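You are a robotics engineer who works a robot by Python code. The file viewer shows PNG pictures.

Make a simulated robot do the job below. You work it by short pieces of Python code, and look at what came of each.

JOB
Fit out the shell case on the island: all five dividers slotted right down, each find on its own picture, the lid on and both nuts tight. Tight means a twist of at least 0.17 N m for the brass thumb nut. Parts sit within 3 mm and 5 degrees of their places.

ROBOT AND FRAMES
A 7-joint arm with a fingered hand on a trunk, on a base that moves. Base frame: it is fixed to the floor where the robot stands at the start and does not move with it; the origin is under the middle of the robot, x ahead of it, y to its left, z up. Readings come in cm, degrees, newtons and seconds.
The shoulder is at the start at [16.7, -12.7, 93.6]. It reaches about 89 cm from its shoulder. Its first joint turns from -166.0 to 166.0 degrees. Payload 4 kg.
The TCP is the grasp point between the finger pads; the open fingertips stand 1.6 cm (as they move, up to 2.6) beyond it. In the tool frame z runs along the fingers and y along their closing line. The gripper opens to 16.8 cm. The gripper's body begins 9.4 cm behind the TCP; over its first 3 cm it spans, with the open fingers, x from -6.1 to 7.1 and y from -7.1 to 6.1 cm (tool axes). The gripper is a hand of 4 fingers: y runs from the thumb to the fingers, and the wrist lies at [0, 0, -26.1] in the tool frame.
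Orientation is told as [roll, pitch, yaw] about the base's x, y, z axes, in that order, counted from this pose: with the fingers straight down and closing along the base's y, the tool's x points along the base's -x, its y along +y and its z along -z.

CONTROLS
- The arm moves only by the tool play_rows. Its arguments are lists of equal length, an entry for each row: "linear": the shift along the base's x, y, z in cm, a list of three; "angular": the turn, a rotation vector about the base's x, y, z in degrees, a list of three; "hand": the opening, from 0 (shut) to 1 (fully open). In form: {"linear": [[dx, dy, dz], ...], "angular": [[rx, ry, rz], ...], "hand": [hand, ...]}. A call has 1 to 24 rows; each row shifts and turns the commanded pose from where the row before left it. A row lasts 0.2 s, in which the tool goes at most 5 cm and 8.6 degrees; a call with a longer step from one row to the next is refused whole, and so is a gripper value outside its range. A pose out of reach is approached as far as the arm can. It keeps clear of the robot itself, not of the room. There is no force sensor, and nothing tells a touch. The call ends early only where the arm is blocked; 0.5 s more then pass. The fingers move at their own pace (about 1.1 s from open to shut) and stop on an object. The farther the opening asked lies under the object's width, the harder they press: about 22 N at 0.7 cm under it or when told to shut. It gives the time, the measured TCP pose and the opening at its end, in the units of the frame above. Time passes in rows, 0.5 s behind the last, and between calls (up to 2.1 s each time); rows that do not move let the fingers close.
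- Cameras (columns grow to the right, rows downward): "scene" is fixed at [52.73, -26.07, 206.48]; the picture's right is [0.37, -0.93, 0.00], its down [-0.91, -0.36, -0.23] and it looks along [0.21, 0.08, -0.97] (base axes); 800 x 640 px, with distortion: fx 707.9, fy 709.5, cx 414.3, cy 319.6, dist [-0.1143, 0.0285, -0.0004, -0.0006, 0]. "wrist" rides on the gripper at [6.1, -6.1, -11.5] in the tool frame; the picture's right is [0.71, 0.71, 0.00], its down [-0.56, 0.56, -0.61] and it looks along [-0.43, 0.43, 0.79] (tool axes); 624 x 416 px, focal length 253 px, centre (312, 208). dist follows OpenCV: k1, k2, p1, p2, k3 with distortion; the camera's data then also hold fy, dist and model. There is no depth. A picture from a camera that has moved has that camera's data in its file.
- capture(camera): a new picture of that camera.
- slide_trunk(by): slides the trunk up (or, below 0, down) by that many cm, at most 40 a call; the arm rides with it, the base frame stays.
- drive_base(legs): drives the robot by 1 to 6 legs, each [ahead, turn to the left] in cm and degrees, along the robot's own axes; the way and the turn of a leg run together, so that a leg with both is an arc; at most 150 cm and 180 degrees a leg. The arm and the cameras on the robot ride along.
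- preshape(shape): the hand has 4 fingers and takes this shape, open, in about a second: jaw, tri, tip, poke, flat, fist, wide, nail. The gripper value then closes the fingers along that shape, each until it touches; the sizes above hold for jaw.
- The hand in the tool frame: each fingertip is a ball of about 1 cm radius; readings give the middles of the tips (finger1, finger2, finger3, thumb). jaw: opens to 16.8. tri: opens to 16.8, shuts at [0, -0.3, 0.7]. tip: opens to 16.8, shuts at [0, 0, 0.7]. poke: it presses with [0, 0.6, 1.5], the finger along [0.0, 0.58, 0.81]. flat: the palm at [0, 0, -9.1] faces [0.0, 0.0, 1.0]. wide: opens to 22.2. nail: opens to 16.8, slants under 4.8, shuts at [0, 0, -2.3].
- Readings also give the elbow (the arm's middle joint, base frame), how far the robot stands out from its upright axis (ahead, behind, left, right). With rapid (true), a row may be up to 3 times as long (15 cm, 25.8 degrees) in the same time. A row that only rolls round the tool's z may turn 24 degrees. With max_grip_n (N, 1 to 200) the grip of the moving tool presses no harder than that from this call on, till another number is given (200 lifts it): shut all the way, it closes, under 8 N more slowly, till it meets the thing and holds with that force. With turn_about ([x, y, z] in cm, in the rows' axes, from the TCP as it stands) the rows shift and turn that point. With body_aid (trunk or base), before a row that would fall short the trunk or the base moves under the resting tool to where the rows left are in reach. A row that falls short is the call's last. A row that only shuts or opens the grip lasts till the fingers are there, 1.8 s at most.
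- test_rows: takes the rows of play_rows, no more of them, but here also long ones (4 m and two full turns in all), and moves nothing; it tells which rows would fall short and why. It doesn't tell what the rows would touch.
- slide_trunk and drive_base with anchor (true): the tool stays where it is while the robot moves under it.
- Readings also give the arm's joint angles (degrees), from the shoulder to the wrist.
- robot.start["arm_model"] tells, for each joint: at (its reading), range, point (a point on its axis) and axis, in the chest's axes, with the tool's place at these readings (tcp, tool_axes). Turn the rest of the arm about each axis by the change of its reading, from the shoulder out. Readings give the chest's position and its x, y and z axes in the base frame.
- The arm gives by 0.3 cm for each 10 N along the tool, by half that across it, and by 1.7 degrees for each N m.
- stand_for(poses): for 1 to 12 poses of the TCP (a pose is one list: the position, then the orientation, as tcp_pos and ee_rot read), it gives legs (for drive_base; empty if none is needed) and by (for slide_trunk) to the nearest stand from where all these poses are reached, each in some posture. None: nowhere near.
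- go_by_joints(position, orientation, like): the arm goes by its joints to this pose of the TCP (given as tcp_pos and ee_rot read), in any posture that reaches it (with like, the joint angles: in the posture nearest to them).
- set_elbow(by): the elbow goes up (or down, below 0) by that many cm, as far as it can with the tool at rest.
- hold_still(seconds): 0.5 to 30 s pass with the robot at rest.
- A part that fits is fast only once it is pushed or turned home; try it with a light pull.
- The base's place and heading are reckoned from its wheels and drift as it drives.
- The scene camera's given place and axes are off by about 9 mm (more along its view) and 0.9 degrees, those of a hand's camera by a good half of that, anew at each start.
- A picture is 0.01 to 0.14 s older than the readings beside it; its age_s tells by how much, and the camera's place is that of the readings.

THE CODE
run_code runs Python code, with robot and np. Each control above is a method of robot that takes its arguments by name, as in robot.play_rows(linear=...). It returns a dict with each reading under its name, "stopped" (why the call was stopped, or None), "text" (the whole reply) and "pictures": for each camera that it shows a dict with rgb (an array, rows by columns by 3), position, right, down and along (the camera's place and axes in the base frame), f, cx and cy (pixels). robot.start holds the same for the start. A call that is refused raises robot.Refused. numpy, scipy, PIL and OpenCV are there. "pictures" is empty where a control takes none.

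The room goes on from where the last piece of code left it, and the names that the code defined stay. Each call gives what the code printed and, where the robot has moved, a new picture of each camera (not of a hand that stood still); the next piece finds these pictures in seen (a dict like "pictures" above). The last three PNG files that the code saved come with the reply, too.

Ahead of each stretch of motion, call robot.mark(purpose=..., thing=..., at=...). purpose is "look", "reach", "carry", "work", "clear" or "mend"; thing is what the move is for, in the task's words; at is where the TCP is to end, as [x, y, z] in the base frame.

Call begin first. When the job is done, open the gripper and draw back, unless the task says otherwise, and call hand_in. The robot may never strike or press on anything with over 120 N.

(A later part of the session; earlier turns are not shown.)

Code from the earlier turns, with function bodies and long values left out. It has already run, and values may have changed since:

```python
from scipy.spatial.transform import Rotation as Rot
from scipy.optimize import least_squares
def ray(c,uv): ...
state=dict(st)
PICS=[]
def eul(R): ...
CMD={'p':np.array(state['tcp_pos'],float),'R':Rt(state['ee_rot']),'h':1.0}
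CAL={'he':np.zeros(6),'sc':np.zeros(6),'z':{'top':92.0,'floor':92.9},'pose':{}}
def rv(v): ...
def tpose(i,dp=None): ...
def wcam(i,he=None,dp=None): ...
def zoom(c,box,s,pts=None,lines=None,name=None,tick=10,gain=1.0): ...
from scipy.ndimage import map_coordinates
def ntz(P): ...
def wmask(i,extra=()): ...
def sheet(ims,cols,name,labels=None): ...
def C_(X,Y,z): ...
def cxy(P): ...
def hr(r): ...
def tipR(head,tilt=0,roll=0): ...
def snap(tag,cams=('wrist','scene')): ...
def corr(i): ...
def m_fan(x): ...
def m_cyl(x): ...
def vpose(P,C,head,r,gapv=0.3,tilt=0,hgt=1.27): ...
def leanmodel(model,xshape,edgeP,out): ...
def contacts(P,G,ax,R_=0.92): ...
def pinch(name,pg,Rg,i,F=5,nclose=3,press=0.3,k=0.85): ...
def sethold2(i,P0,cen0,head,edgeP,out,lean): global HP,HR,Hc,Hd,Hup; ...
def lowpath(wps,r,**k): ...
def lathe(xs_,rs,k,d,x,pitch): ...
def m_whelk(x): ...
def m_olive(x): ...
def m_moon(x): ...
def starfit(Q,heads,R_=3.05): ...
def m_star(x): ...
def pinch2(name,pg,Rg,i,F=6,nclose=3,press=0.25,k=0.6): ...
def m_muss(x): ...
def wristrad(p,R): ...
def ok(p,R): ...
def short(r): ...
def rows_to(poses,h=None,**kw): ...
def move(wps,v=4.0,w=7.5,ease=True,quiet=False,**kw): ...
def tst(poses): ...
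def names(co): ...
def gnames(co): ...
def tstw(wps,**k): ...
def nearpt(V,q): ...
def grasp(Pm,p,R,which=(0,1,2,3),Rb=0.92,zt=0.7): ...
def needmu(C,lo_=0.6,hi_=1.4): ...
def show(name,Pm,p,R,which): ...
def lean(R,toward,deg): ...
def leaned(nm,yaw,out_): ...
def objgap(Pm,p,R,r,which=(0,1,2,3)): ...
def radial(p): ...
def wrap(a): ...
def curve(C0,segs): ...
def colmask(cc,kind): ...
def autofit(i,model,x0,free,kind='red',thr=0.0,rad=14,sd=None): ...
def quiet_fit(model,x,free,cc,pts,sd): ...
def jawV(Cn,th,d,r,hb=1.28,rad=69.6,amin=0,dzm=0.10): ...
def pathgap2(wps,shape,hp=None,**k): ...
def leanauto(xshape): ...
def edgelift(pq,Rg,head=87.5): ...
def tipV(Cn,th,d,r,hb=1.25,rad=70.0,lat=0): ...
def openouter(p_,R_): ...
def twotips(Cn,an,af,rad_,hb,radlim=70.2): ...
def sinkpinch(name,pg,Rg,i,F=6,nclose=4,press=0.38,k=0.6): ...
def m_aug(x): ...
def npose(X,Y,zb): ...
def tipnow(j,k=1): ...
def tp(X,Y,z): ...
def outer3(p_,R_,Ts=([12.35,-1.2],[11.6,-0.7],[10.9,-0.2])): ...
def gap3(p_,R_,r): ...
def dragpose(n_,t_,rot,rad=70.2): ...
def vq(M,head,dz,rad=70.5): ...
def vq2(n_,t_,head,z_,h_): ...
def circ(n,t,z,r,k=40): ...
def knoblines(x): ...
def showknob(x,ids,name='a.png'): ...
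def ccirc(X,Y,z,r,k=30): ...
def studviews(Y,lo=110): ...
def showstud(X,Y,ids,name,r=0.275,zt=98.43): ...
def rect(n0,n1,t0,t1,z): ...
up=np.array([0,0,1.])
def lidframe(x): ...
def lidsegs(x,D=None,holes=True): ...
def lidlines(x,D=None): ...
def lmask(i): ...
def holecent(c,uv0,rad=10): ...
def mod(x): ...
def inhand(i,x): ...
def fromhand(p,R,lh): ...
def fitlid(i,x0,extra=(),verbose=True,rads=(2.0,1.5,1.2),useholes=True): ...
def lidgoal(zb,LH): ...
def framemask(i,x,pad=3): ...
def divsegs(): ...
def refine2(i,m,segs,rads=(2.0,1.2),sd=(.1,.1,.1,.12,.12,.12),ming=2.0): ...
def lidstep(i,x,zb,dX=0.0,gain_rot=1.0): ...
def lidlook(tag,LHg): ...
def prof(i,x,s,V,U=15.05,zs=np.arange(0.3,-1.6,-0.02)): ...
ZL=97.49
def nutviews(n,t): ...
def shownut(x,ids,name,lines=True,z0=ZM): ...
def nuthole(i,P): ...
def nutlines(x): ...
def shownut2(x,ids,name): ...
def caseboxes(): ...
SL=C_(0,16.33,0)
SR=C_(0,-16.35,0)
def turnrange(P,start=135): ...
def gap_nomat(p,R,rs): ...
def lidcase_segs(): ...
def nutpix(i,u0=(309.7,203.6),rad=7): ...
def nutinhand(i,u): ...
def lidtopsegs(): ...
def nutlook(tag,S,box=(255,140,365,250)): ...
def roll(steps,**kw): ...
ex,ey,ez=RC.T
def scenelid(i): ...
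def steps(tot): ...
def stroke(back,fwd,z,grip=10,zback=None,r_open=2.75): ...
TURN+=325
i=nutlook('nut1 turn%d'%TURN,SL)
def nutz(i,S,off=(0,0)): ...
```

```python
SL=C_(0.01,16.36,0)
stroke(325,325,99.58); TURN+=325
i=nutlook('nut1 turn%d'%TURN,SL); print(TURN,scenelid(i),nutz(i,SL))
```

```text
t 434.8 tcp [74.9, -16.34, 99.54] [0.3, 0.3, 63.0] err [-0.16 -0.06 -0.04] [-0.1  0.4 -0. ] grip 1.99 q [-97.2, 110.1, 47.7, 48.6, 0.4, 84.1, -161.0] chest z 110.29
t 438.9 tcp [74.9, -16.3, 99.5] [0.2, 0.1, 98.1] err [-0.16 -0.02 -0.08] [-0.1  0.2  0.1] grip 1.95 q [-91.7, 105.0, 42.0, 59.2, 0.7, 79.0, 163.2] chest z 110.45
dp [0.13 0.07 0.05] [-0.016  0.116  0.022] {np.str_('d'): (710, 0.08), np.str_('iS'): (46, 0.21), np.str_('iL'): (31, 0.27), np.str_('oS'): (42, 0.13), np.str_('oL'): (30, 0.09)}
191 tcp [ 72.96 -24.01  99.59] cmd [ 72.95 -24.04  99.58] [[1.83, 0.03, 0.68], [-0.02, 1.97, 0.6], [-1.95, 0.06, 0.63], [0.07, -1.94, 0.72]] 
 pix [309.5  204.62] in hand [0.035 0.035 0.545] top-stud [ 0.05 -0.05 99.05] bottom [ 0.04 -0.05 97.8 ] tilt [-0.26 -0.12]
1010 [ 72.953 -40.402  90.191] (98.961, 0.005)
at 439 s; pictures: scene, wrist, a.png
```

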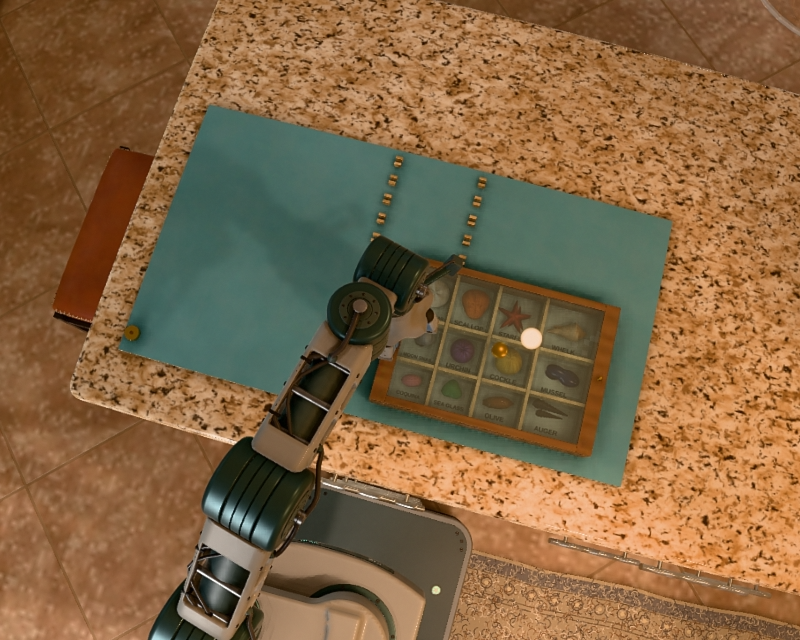

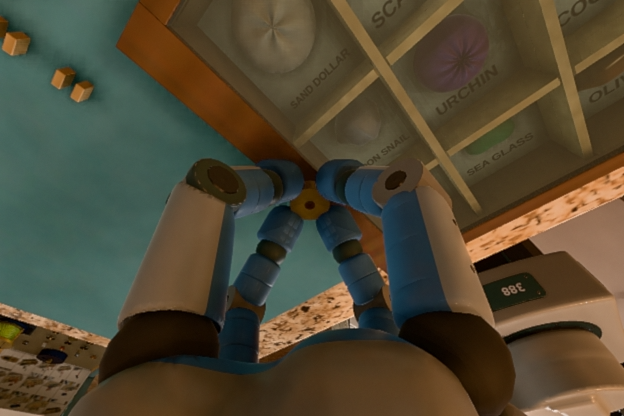

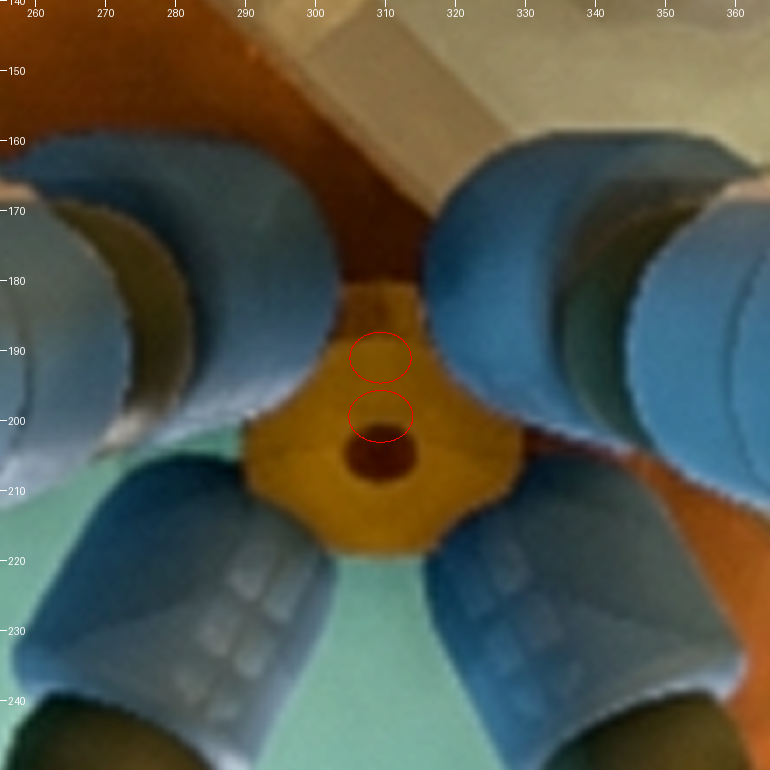

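```python
stroke(325,325,99.52); TURN+=325
i=nutlook('nut1 turn%d'%TURN,SL); print(TURN,scenelid(i),nutz(i,SL))
```

```text
t 444.6 tcp [75.06, -16.27, 99.51] [0.4, 0.2, 63.1] err [ 0.    0.01 -0.01] [0.  0.4 0.1] grip 2.07 q [-98.7, 111.5, 49.0, 47.2, 0.0, 84.1, -160.5] chest z 110.6
t 448.0 tcp [75.08, -16.26, 99.47] [0.2, 0.1, 98.0] err [ 0.02  0.02 -0.05] [-0.1  0.2 -0. ] grip 2.11 q [-91.3, 104.8, 41.7, 59.7, 0.2, 78.8, 163.8] chest z 110.55
dp [-0.01  0.03  0.07] [ 0.004  0.148 -0.023] {np.str_('d'): (705, 0.08), np.str_('iS'): (45, 0.22), np.str_('iL'): (32, 0.11), np.str_('oS'): (44, 0.1), np.str_('oL'): (30, 0.15)}
192 tcp [ 72.91 -24.03  99.52] cmd [ 72.95 -24.04  99.52] [[1.89, 0.07, 0.56], [-0.02, 1.94, 0.61], [-1.86, -0.06, 0.62], [0.06, -1.88, 0.68]] 
 pix [308.64 204.43] in hand [-0.002 -0.002  0.564] top-stud [ 0.04 -0.03 98.96] bottom [ 0.03 -0.03 97.71] tilt [-0.41  0.01]
1335 [ 72.951 -40.4    90.188] (98.891, 0.001)
at 448 s; pictures: scene, wrist, a.png
```

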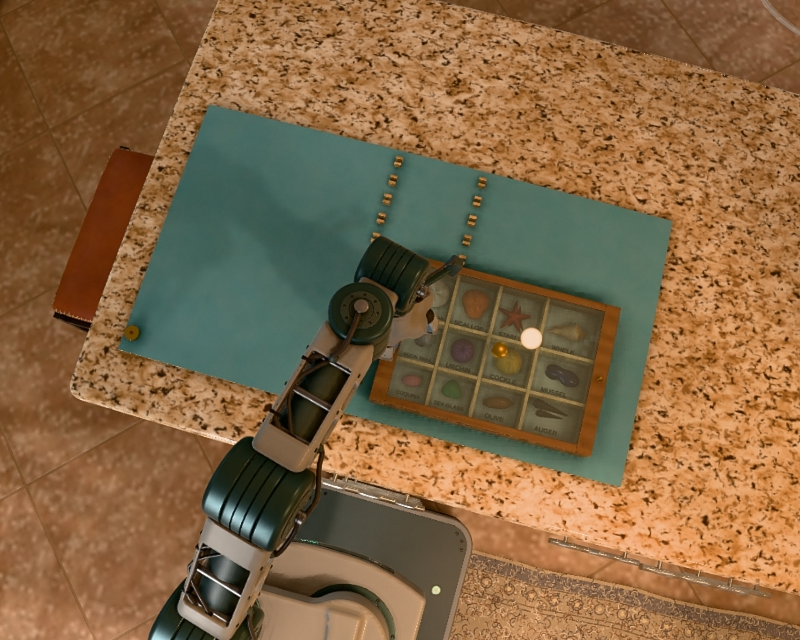

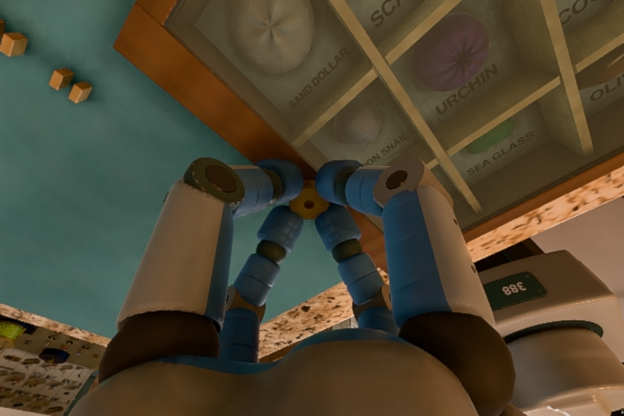

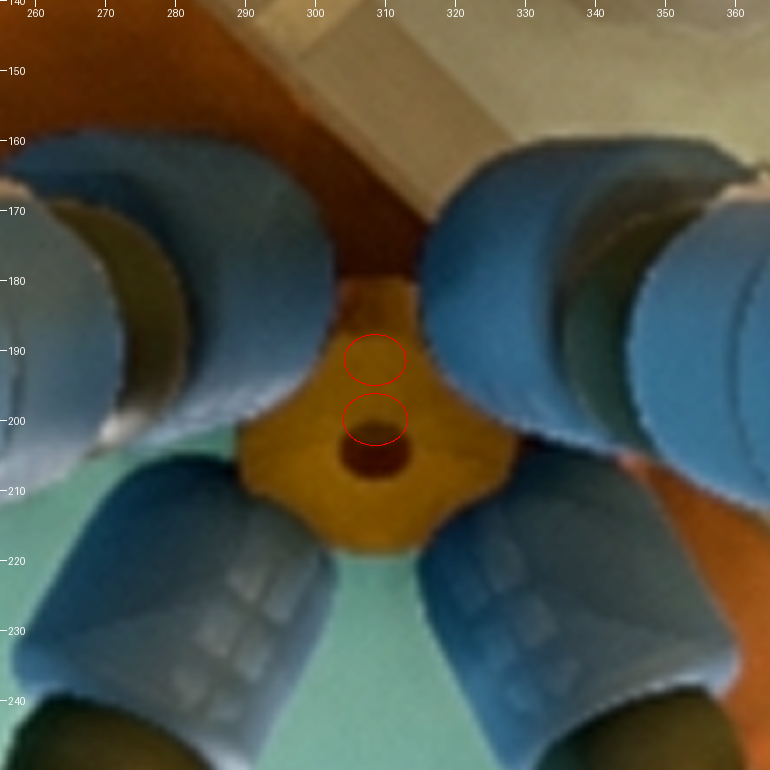

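```python
stroke(325,0,99.45)
i0=nutlook('nut1 regrip',SL)
roll(steps(165)); TURN+=165
i=nutlook('nut1 turn%d'%TURN,SL); print(TURN,scenelid(i),nutz(i0,SL),nutz(i,SL))
sheet([zoom(wcam(k),(282,172,338,226),11,gain=2.2) for k in (i0,i)],2,'a.png')
```

```text
t 453.6 tcp [74.93, -16.13, 99.51] [0.6, 0.1, 63.0] err [-0.13  0.15  0.06] [ 0.2  0.6 -0. ] grip 2.18 q [-98.0, 110.9, 48.5, 47.8, -1.0, 84.1, -159.5] chest z 110.45
dp [0.08 0.04 0.07] [-0.05   0.043 -0.074] {np.str_('d'): (604, 0.1), np.str_('iS'): (32, 0.2), np.str_('iL'): (33, 0.11), np.str_('oS'): (15, 0.11), np.str_('oL'): (35, 0.18)}
193 tcp [ 72.92 -23.91  99.53] cmd [ 72.95 -24.04  99.45] [[2.05, 0.01, 0.56], [-0.02, 1.94, 0.61], [-1.77, 0.08, 0.65], [-0.03, -2.07, 0.63]] 
 pix [309.68 202.77] in hand [0.043 0.043 0.734] top-stud [-0.02  0.08 98.8 ] bottom [-0.04  0.08 97.55] tilt [-0.57  0.19]
t 455.6 tcp [74.78, -16.42, 99.53] [0.0, -0.1, -102.1] err [-0.28 -0.14  0.08] [-0.1  0.  -0.1] grip 1.97 q [-92.7, 106.0, 42.7, 58.7, 0.7, 78.6, 3.4] chest z 110.7
dp [0.04 0.21 0.08] [ 0.003 -0.008  0.149] {np.str_('iL'): (75, 0.1), np.str_('d'): (210, 0.09), np.str_('iS'): (22, 0.11), np.str_('oL'): (92, 0.09)}
194 tcp [ 72.8  -23.99  99.56] cmd [ 72.95 -24.04  99.45] [[1.97, 0.01, 0.62], [-0.02, 1.87, 0.74], [-1.77, 0.08, 0.65], [-0.01, -1.91, 0.72]] 
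 pix [309.74 204.08] in hand [0.045 0.045 0.6  ] top-stud [-0.02  0.04 98.96] bottom [-0.02  0.04 97.71] tilt [-0.01 -0.05]
1500 [ 72.937 -40.397  90.224] (98.906, 0.006) (98.899, -0.001)
at 456 s; pictures: scene, wrist, a.png
```

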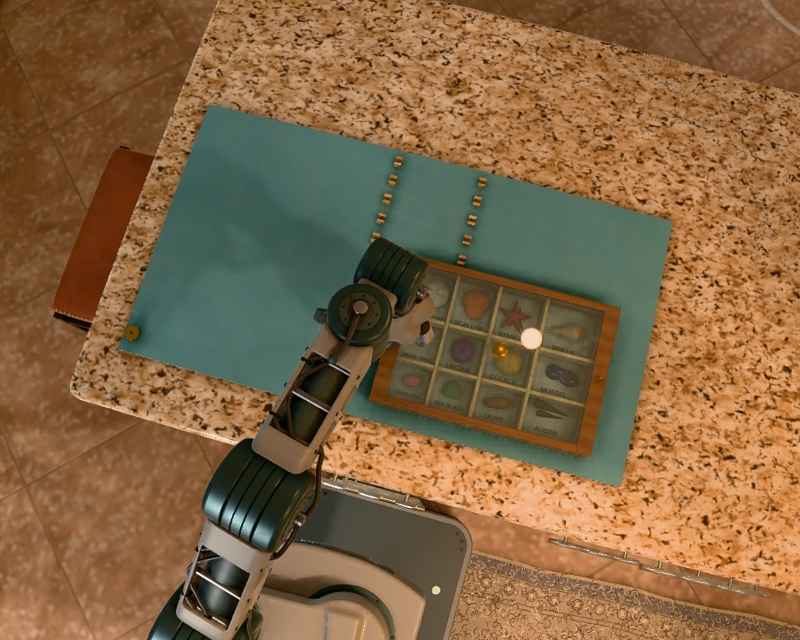

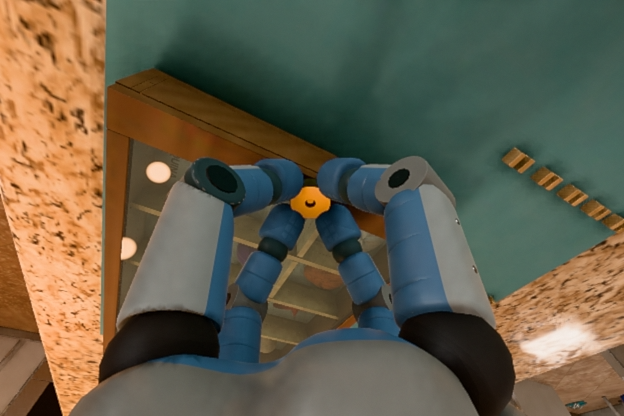

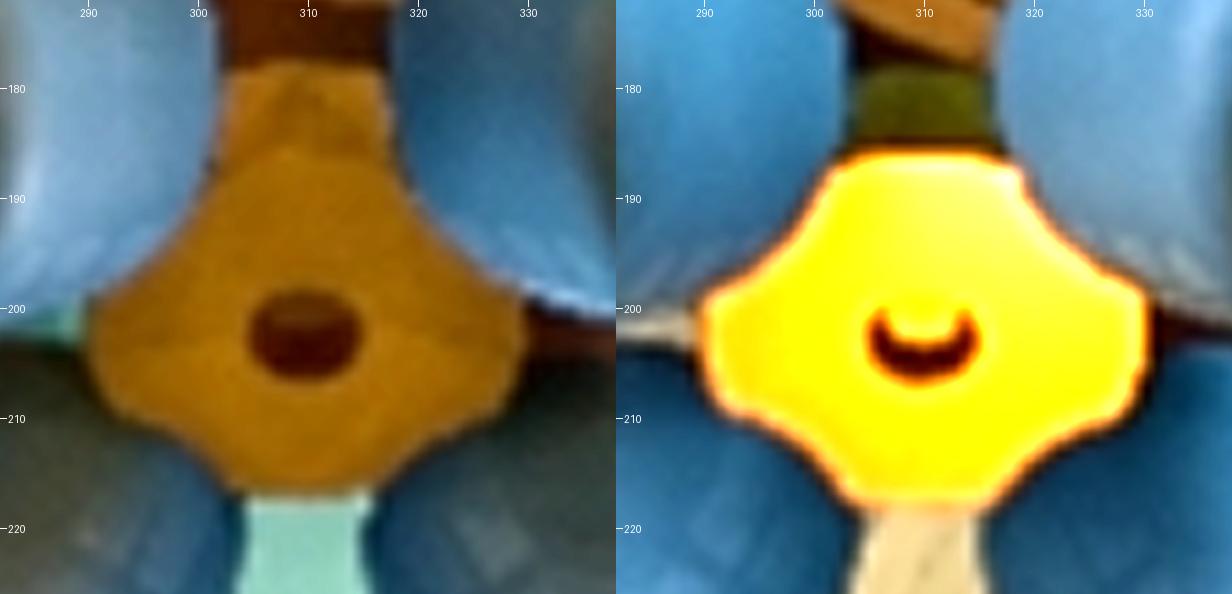

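```python
roll(steps(160)); TURN+=160
i=nutlook('nut1 turn%d'%TURN,SL); print(TURN,scenelid(i),nutz(i,SL))
sheet([zoom(wcam(k),(284,172,336,224),9,gain=2.2) for k in (190,191,192,i,193)],3,'a.png',labels=[190,191,192,i,193])
```

```text
t 457.6 tcp [75.06, -16.12, 99.65] [0.3, -0.1, 98.3] err [0.   0.16 0.2 ] [0.1 0.3 0.3] grip 2.05 q [-90.1, 103.6, 41.1, 61.2, 0.0, 78.1, 163.6] chest z 110.86
dp [-0.03  0.09  0.  ] [-0.014  0.153  0.015] {np.str_('d'): (702, 0.09), np.str_('iS'): (40, 0.48), np.str_('iL'): (32, 0.14), np.str_('oS'): (49, 0.13), np.str_('oL'): (27, 0.14)}
195 tcp [ 72.95 -23.86  99.62] cmd [ 72.95 -24.04  99.45] [[2.08, -0.03, 0.67], [0.03, 1.88, 0.61], [-1.77, 0.08, 0.65], [0.06, -1.96, 0.56]] 
 pix [311.19 202.1 ] in hand [0.109 0.107 0.801] top-stud [-0.03  0.03 98.82] bottom [-0.04  0.03 97.57] tilt [-0.44  0.08]
1660 [ 72.941 -40.395  90.178] (98.877, 0.004)
at 458 s; pictures: scene, wrist, a.png
```

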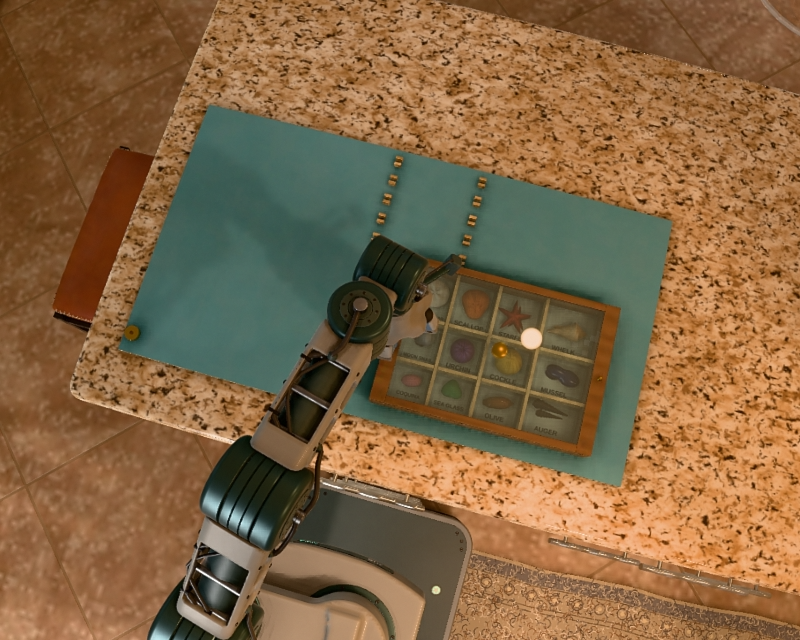

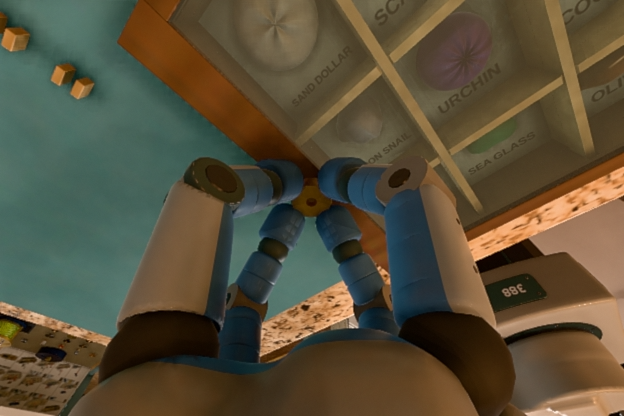

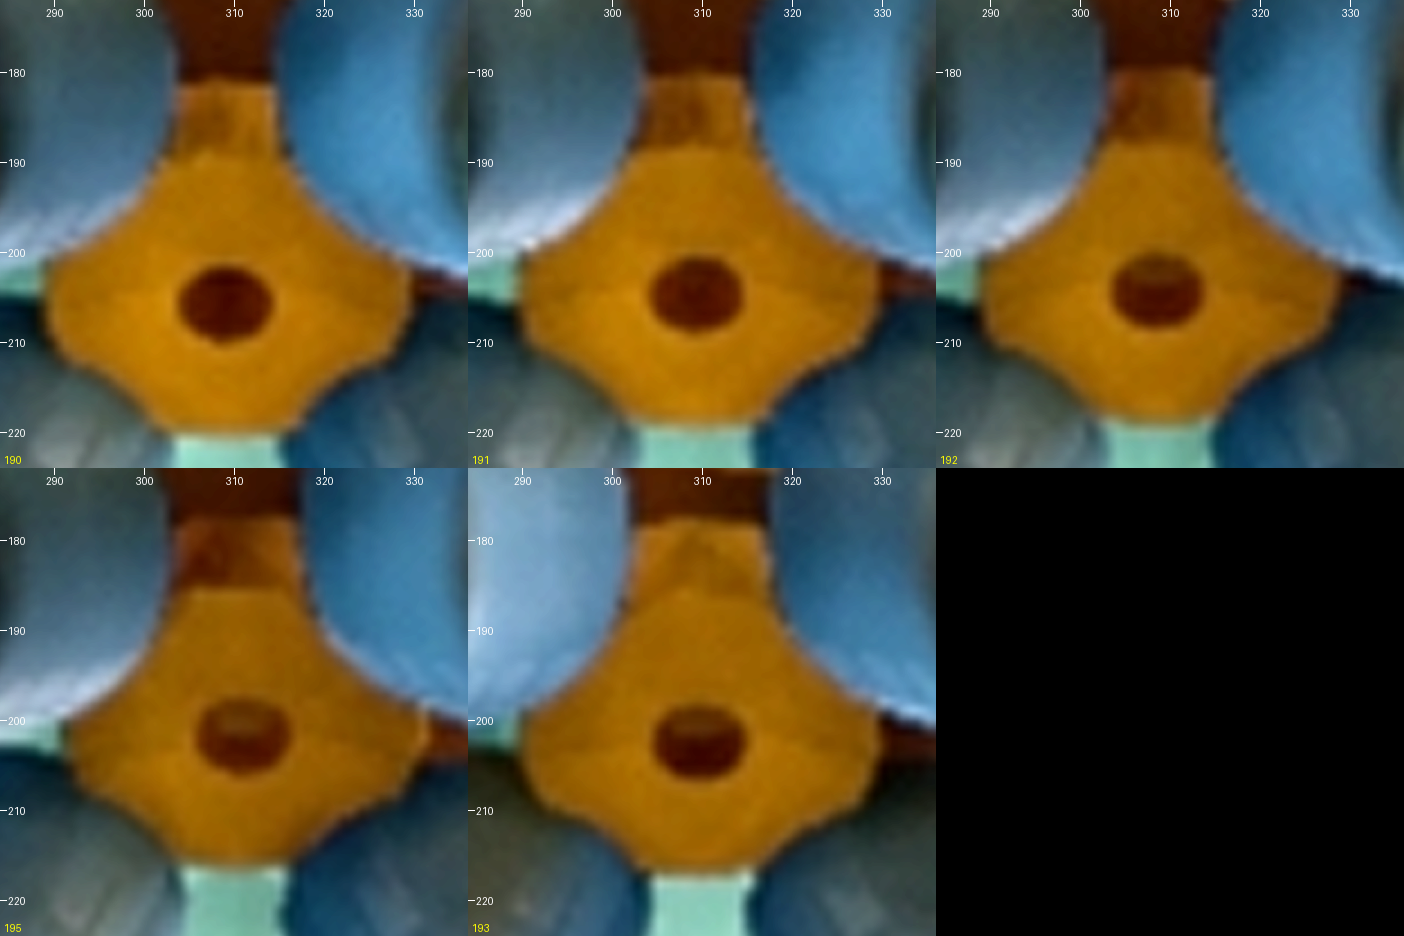

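```python
def holering(i,u0=None):
    c=wcam(i); im=c['rgb'][...,0].astype(float); u=np.array(nutpix(i,(309.5,203.5)) if u0 is None else u0)
    for it in range(3):
        pts=[]
        for a in np.radians(np.arange(0,360,10)):
            d=np.array([np.cos(a)*5.2,np.sin(a)*4.2]); s=np.arange(0.55,1.6,0.02); q=u+np.outer(s,d); v=map_coordinates(im,[q[:,1],q[:,0]],order=3)
            g=v[6:]-v[:-6]; j=g.argmax(); w=np.clip(g-0.5*g[j],0,None); w[abs(np.arange(len(g))-j)>10]=0
            if g[j]>3: pts.append(u+d*((w*s[3:-3]).sum()/w.sum()))
        pts=np.array(pts); s_=least_squares(lambda y:(np.hypot((pts[:,0]-y[0])/y[2],(pts[:,1]-y[1])/(y[2]*0.815))-1)*5,[u[0],u[1],5.1],loss='soft_l1',f_scale=0.2); u=s_.x[:2]
    return u,s_.x[2]
def nutz2(i,S):
    c=wcam(i); u,r_=holering(i); v=ray(c,u); o=c['position']-S; s=-(o[:2]@v[:2])/(v[:2]@v[:2]); P=o+v*s
    return u.round(2),round(r_,2),round(float(P[2]),3)
for k,tn in zip(range(186,196),(0,0,150,360,685,1010,1335,1335,1500,1660)): print(k,tn,nutz2(k,SL),round(99.235-tn/3600,3))
```

```text
186 0 (array([309.3 , 202.54]), np.float64(5.02), 99.243) 99.235
187 0 (array([308.97, 203.54]), np.float64(5.01), 99.248) 99.235
188 150 (array([309.09, 204.45]), np.float64(5.05), 99.17) 99.193
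189 360 (array([309.08, 204.36]), np.float64(5.16), 99.146) 99.135
190 685 (array([309.02, 205.8 ]), np.float64(5.14), 99.066) 99.045
191 1010 (array([309.38, 204.73]), np.float64(5.16), 98.971) 98.954
192 1335 (array([308.54, 204.3 ]), np.float64(5.12), 98.878) 98.864
193 1335 (array([309.7 , 202.41]), np.float64(5.17), 98.869) 98.864
194 1500 (array([309.85, 202.6 ]), np.float64(5.19), 98.748) 98.818
195 1660 (array([310.98, 201.7 ]), np.float64(5.26), 98.835) 98.774
at 458 s; pictures: none, as the robot has not moved
```

```python
stroke(70,0,99.38,grip=200)
P=CMD['p'].copy(); rows_to([(P-up*0.2,CMD['R'])])
def lag(i):
    p_,R_=tpose(i); return round(float(np.degrees(Rot.from_matrix(R_@PICS[i]['cmdR'].T).as_rotvec())[2]),2)
i0=nutlook('nut1 full grip',SL); PICS[i0]['cmdR']=CMD['R'].copy()
roll([6,7,7])
i=nutlook('nut1 tight20',SL); PICS[i]['cmdR']=CMD['R'].copy(); print(scenelid(i),nutz2(i0,SL),nutz2(i,SL),'lag',lag(i0),lag(i))
sheet([zoom(wcam(k),(282,172,338,226),11,gain=2.2) for k in (i0,i)],2,'a.png')
```

```text
t 461.2 tcp [74.85, -16.16, 99.46] [0.3, 0.0, 168.2] err [-0.21  0.12  0.08] [-0.3  0.1  0.2] grip 1.93 q [-91.2, 104.3, 41.6, 60.5, 1.6, 78.0, 92.6] chest z 110.81
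t 461.6 tcp [74.84, -16.16, 99.44] [0.3, 0.1, 168.2] err [-0.22  0.12  0.26] [-0.3 -0.   0.2] grip 1.93 q [-91.4, 104.5, 41.5, 60.7, 1.6, 77.7, 92.5] chest z 110.81
dp [0.06 0.12 0.06] [ 0.021  0.056 -0.06 ] {np.str_('d'): (601, 0.09), np.str_('iS'): (104, 0.11), np.str_('iL'): (69, 0.11), np.str_('oS'): (49, 0.11), np.str_('oL'): (28, 0.18)}
196 tcp [ 72.92 -23.85  99.52] cmd [ 72.95 -24.04  99.18] [[1.66, -0.07, 0.58], [-0.08, 1.81, 0.57], [-1.67, 0.03, 0.52], [-0.07, -1.55, 0.48]] 
 pix [310.07 204.85] in hand [0.06  0.059 0.522] top-stud [ 0.09  0.07 98.99] bottom [ 0.09  0.07 97.74] tilt [ 0.   -0.29]
t 462.7 tcp [74.89, -16.18, 99.42] [0.1, 0.1, 148.3] err [-0.17  0.1   0.24] [-0.1 -0.   0.3] grip 1.88 q [-91.7, 105.0, 42.0, 59.8, 0.6, 78.2, 113.2] chest z 110.74
dp [0.2  0.1  0.13] [ 0.058  0.049 -0.136] {np.str_('d'): (836, 0.1), np.str_('iS'): (60, 0.11), np.str_('iL'): (58, 0.12), np.str_('oS'): (1, 0.1), np.str_('oL'): (51, 0.2)}
197 tcp [ 73.02 -23.9   99.5 ] cmd [ 72.95 -24.04  99.18] [[1.66, -0.07, 0.58], [0.0, 1.56, 0.59], [-1.59, -0.05, 0.51], [-0.08, -1.43, 0.38]] 
 pix [319.24 213.58] in hand [ 0.462  0.41  -0.363] top-stud [ 0.25 -0.51 99.86] bottom [ 0.25 -0.51 98.61] tilt [ 0.   -0.03]
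Traceback (most recent call last):
  File "code333", line 7, in <module>
    i=nutlook('nut1 tight20',SL); PICS[i]['cmdR']=CMD['R'].copy(); print(scenelid(i),nutz2(i0,SL),nutz2(i,SL),'lag',lag(i0),lag(i))
                                                                                                  ~~~~~^^^^^^
  File "code332", line 12, in nutz2
    c=wcam(i); u,r_=holering(i); v=ray(c,u); o=c['position']-S; s=-(o[:2]@v[:2])/(v[:2]@v[:2]); P=o+v*s
                    ~~~~~~~~^^^
  File "code332", line 9, in holering
    pts=np.array(pts); s_=least_squares(lambda y:(np.hypot((pts[:,0]-y[0])/y[2],(pts[:,1]-y[1])/(y[2]*0.815))-1)*5,[u[0],u[1],5.1],loss='soft_l1',f_scale=0.2); u=s_.x[:2]
                          ~~~~~~~~~~~~~^^^^^^^^^^^^^^^^^^^^^^^^^^^^^^^^^^^^^^^^^^^^^^^^^^^^^^^^^^^^^^^^^^^^^^^^^^^^^^^^^^^^^^^^^^^^^^^^^^^^^^^^^^^^^^^^^^^^^^^
  File "code332", line 9, in <lambda>
    pts=np.array(pts); s_=least_squares(lambda y:(np.hypot((pts[:,0]-y[0])/y[2],(pts[:,1]-y[1])/(y[2]*0.815))-1)*5,[u[0],u[1],5.1],loss='soft_l1',f_scale=0.2); u=s_.x[:2]
                                                            ~~~^^^^^
IndexError: too many indices for array: array is 1-dimensional, but 2 were indexed
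at 463 s; pictures: scene, wrist, a.png
```

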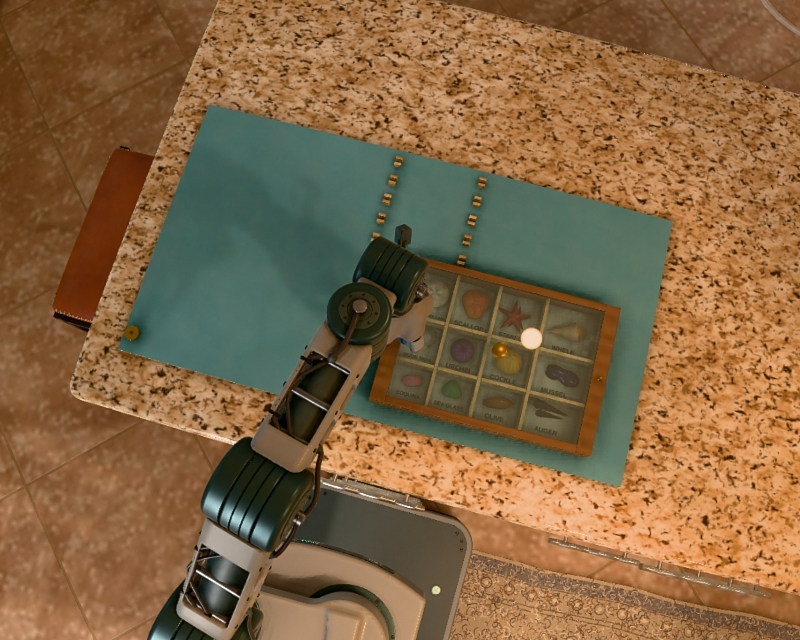

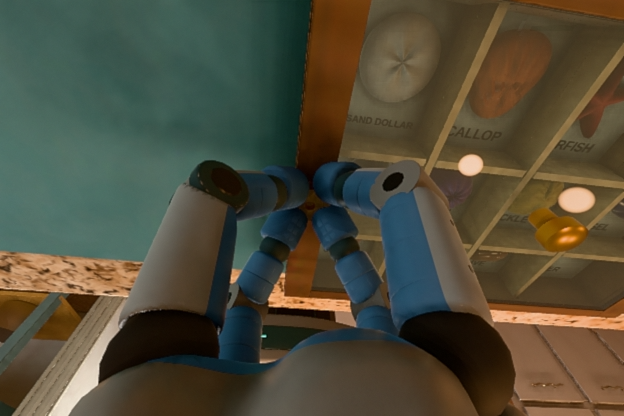

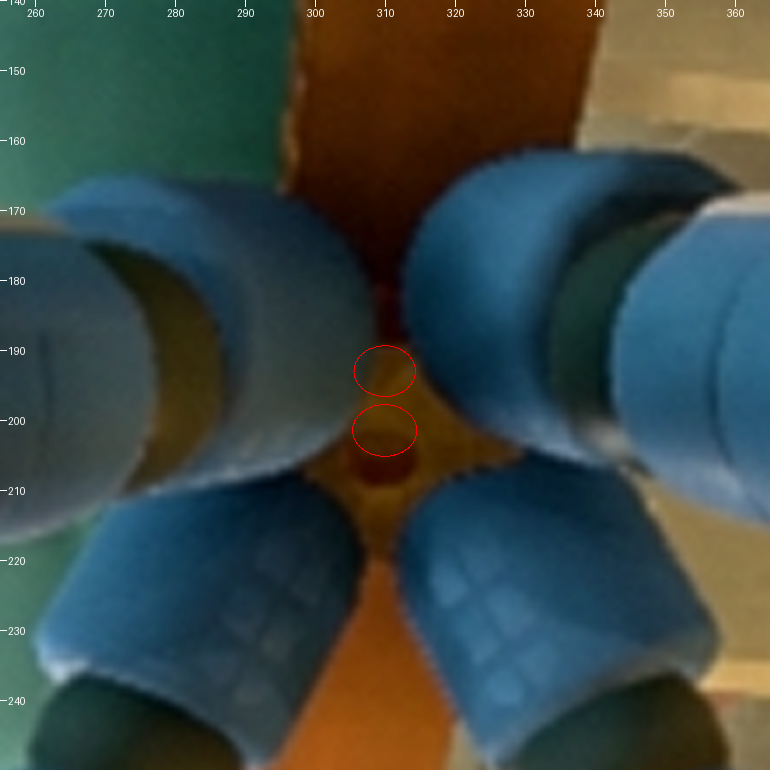

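```python
cy={185:118,186:118,187:118,188:-32,189:118,190:98,191:98,192:98,193:63,194:-102,195:98,196:168,197:148}
for k,y in cy.items():
    p_,R_=tpose(k); p1,R1=PICS[k]['tp']; s=PICS[k]['state']
    f=np.array(s['fingertips']); rr=np.hypot(f[:,0],f[:,1])
    print(k,PICS[k]['tag'],'lag refined %.2f read %.2f'%((eul(R_)[2]-y+180)%360-180,(eul(R1)[2]-y+180)%360-180),'z %.2f cmd %.2f'%(p_[2],PICS[k]['cmd'][2]),'ball z %.2f'%(p_[2]-f[:,2].mean()),'r %.2f'%rr.mean(),s['grip_width'])
print(scenelid(197))
for k in (66,67,68,69,70): print(k,PICS[k]['tag'],ntz(tpose(k)[0]),PICS[k]['state']['fingertips'],PICS[k]['state']['grip_width'])
sheet([zoom(wcam(k),(200,110,420,290),2.7,gain=1.5,tick=20) for k in (67,68,69,70)],2,'a.png')
sheet([zoom(wcam(k),(270,160,350,240),6,gain=2.2) for k in (189,195,196,197)],2,'b.png')
```

```text
185 nut1 hover lag refined -0.02 read 0.03 z 101.05 cmd 101.00 ball z 100.36 r 1.89 2.09
186 nut1 on stud lag refined -0.12 read -0.13 z 100.01 cmd 100.05 ball z 99.34 r 1.91 2.1
187 nut1 on thread lag refined -0.13 read -0.08 z 99.91 cmd 99.60 ball z 99.28 r 1.88 2.13
188 nut1 turn150 lag refined 0.25 read 0.15 z 99.81 cmd 99.60 ball z 99.23 r 1.82 2.25
189 nut1 turn360 lag refined -0.36 read -0.32 z 99.74 cmd 99.60 ball z 99.15 r 1.82 2.25
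190 nut1 turn685 lag refined -0.15 read -0.08 z 99.60 cmd 99.60 ball z 98.96 r 1.92 1.97
191 nut1 turn1010 lag refined 0.12 read 0.10 z 99.59 cmd 99.58 ball z 98.93 r 1.92 1.95
192 nut1 turn1335 lag refined -0.12 read -0.10 z 99.52 cmd 99.52 ball z 98.90 r 1.89 2.11
193 nut1 regrip lag refined -0.07 read 0.01 z 99.53 cmd 99.45 ball z 98.92 r 1.96 2.18
194 nut1 turn1500 lag refined 0.07 read -0.08 z 99.56 cmd 99.45 ball z 98.88 r 1.88 1.97
195 nut1 turn1660 lag refined 0.35 read 0.33 z 99.62 cmd 99.45 ball z 99.00 r 1.92 2.05
196 nut1 full grip lag refined 0.21 read 0.27 z 99.52 cmd 99.18 ball z 98.98 r 1.67 1.93
197 nut1 tight20 lag refined 0.10 read 0.24 z 99.50 cmd 99.18 ball z 98.98 r 1.56 1.88
[ 72.928 -40.396  90.228]
66 nailOpen [ 72.35 -63.19 101.74] [[11.95, 0.02, -0.92], [-0.05, 9.1, 0.87], [-11.52, 0.05, -0.5], [0.02, -9.18, 0.67]] 16.8
67 nail28 [ 72.36 -63.19 101.73] [[12.25, -0.01, -1.18], [-0.09, 2.28, -2.38], [-12.39, -0.06, -1.2], [-0.04, -2.37, -2.46]] 2.8
68 preAuger2 [ 72.74 -64.04  96.12] [[12.18, -0.04, -1.1], [-0.03, 2.36, 0.45], [-12.27, 0.06, -1.19], [0.01, -2.29, 0.63]] 3.32
69 gripAuger5 [ 72.74 -64.11  94.53] [[11.16, 0.0, -0.34], [-0.01, 1.42, 0.67], [-11.19, 0.05, -0.27], [0.04, -1.25, 0.74]] 0.8
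70 liftAuger2 [ 72.7  -64.01  96.84] [[10.95, 0.04, 0.03], [-0.01, 1.42, 0.67], [-10.86, -0.05, 0.02], [0.04, -1.25, 0.74]] 0.79
at 463 s; pictures: a.png, b.png
```

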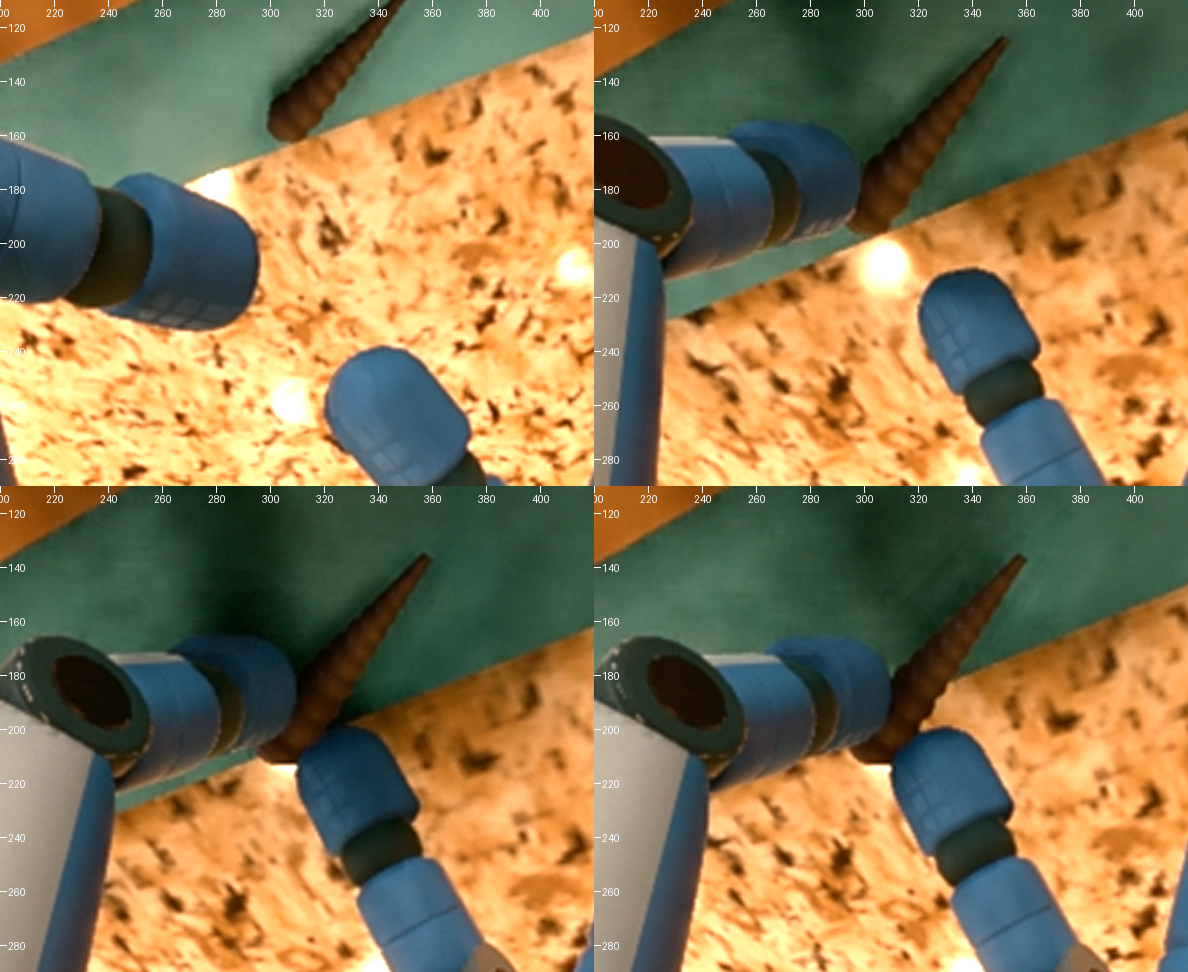

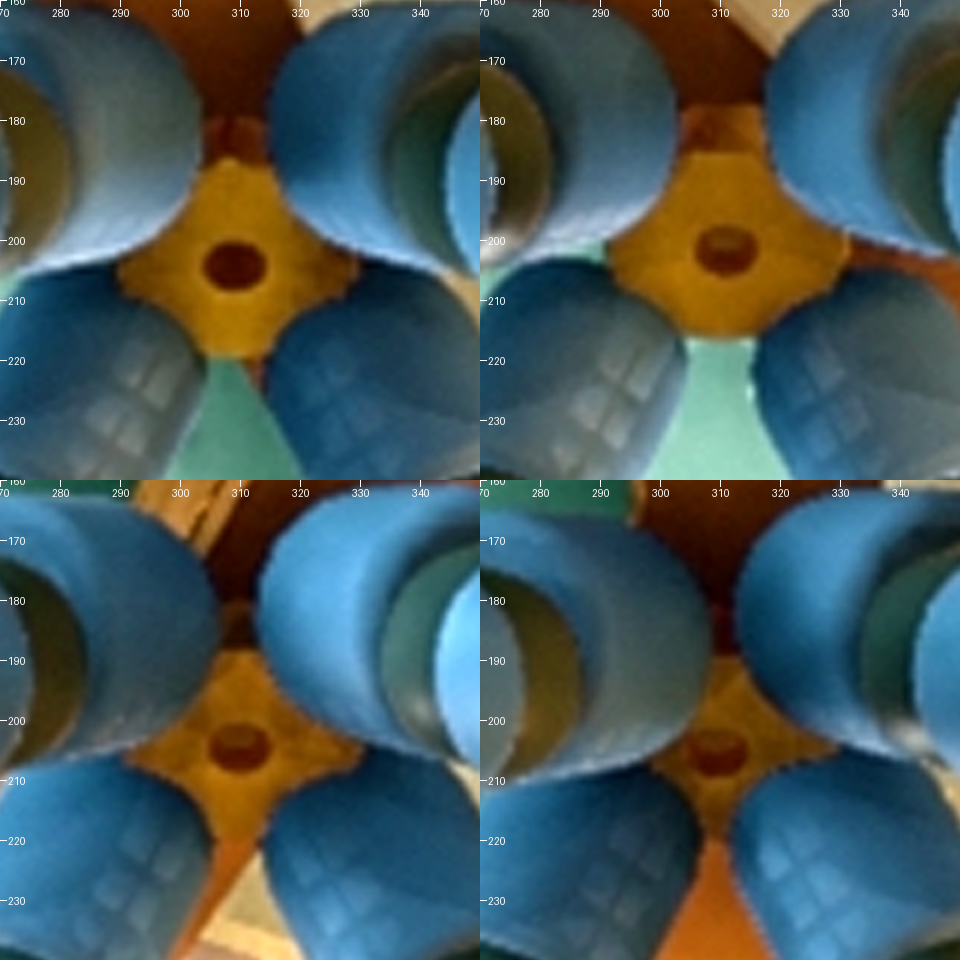

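```python
def ballline(c,P,r):
    v=P-c['position']; d=np.linalg.norm(v); v/=d; a=np.cross(v,[0,0,1.]); a/=np.linalg.norm(a); b=np.cross(v,a); k=np.sqrt(1-(r/d)**2)
    return np.array([P-v*r*r/d+r*k*(a*np.cos(t)+b*np.sin(t)) for t in np.linspace(0,2*np.pi,40)])
ims=[]
for k,zt in ((182,None),(189,99.14),(195,98.835),(197,98.83)):
    c=wcam(k); p_,R_=tpose(k); L=[(ballline(c,p_+R_@np.array(f),0.95),'yellow') for f in PICS[k]['state']['fingertips']]
    if zt: n_,t_=ntz(SL)[:2]; L+=[(circ(n_,t_,zt,1.2),'cyan'),(circ(n_,t_,zt,.3),'cyan')]
    ims.append(zoom(c,(240,140,380,255),5,lines=L,gain=2.0))
sheet(ims,2,'a.png',labels=[182,189,195,197]); print(CAL['he'])
```

```text
[ 0.57346841 -0.45456072 -0.28465542 -0.1217815   0.26991358 -0.30168468]
at 463 s; pictures: a.png
```

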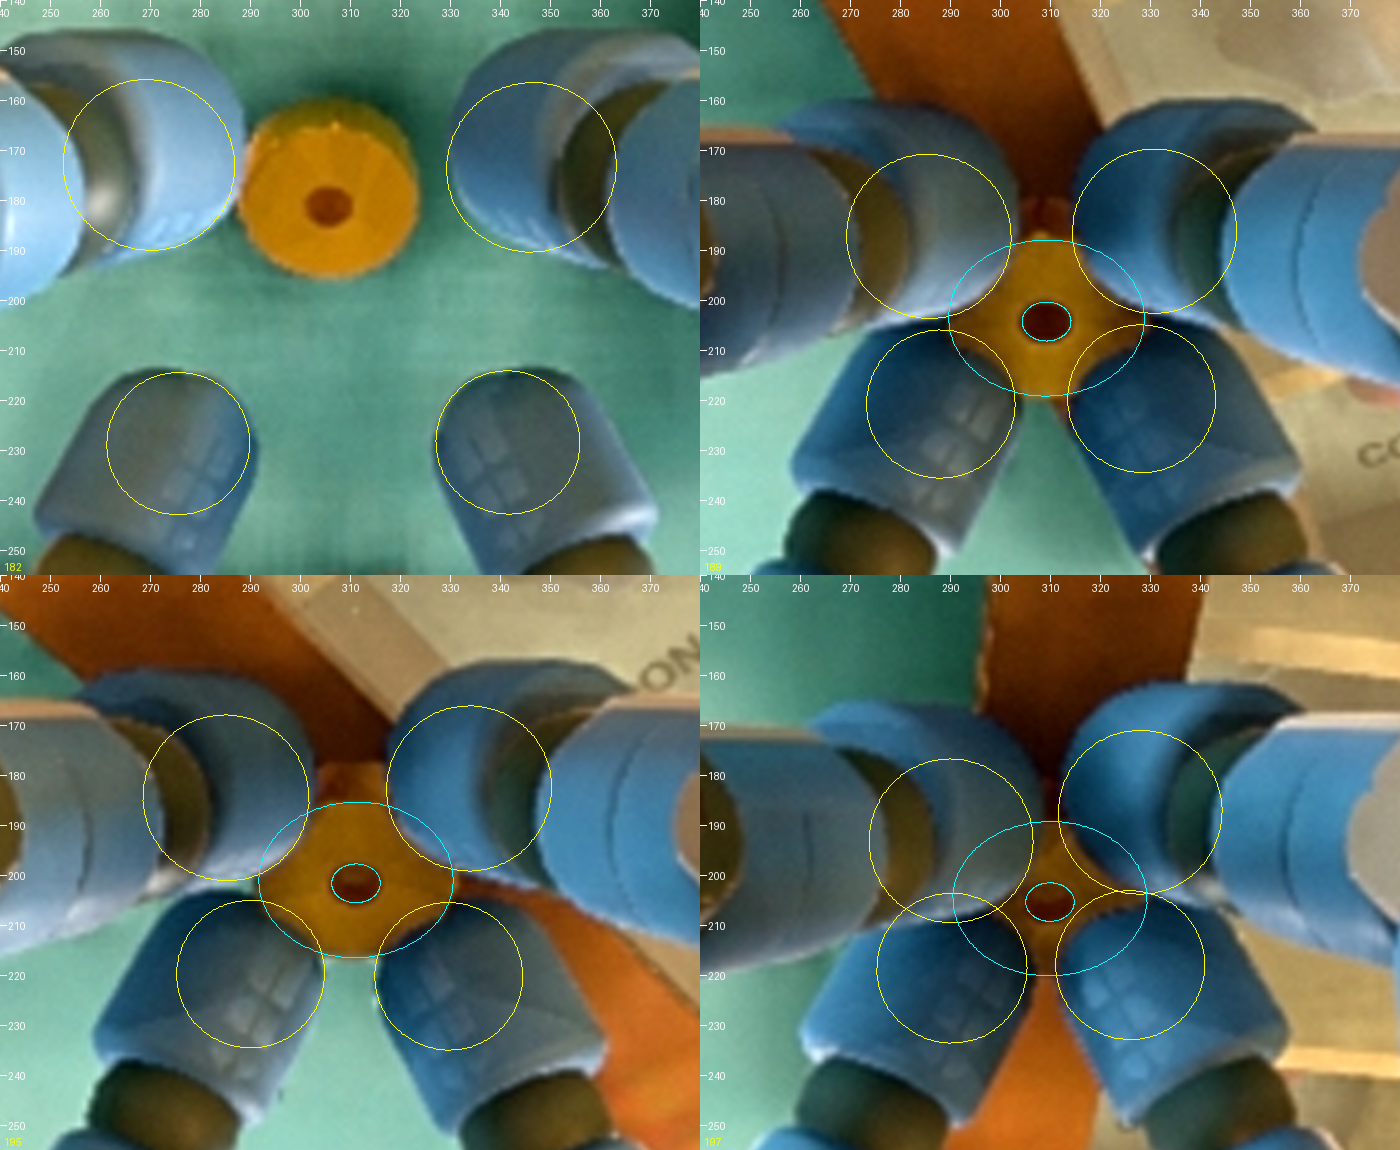

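```python
P=CMD['p'].copy(); R_=CMD['R']; rows=[(P-up*0.28,R_),(P-up*0.52,R_)]; P2=P-up*0.52
for s in (10,24,16): R_=rv(R_[:,2]*s)@R_; rows.append((P2,R_))
rows_to(rows)
snap('nut1 tight70'); i=len(PICS)-1
CAL['pose'][i]=refine2(i,wmask(i),lidtopsegs()+divsegs())
def tinfo(k,y):
    p_,R_=tpose(k); p1,R1=PICS[k]['tp']; s=PICS[k]['state']; f=np.array(s['fingertips']); rr=np.hypot(f[:,0],f[:,1])
    print(k,PICS[k]['tag'],'lag refined %.2f read %.2f'%((eul(R_)[2]-y+180)%360-180,(eul(R1)[2]-y+180)%360-180),'z %.2f cmd %.2f'%(p_[2],PICS[k]['cmd'][2]),'ball z %.2f'%(p_[2]-f[:,2].mean()),'r %.2f'%rr.mean(),s['grip_width'],s['fingertips'],'xy',(cxy(p_)-cxy(SL if cxy(p_)[1]>0 else SR))[:2])
tinfo(i,eul(CMD['R'])[2]); print(scenelid(i))
sheet([zoom(wcam(k),(270,160,350,240),7,gain=2.2) for k in (197,i)],2,'a.png')
```

```text
t 464.4 tcp [74.9, -16.35, 99.18] [-0.1, 0.3, 98.9] err [-0.16 -0.07  0.52] [-0.3 -0.1  0.9] grip 1.86 q [-90.1, 103.4, 40.8, 61.8, 1.2, 77.4, 162.0] chest z 110.6
dp [0.09 0.06 0.15] [0.016 0.126 0.003] {np.str_('d'): (717, 0.08), np.str_('iS'): (43, 0.47), np.str_('iL'): (31, 0.09), np.str_('oS'): (38, 0.09), np.str_('oL'): (29, 0.13)}
198 nut1 tight70 lag refined 0.89 read 0.88 z 99.34 cmd 98.66 ball z 98.83 r 1.57 1.86 [[1.51, -0.02, 0.54], [-0.05, 1.55, 0.47], [-1.59, -0.05, 0.51], [-0.02, -1.63, 0.53]] xy [ 0.04 -0.05]
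[ 72.934 -40.404  90.206]
at 464 s; pictures: scene, wrist, a.png
```

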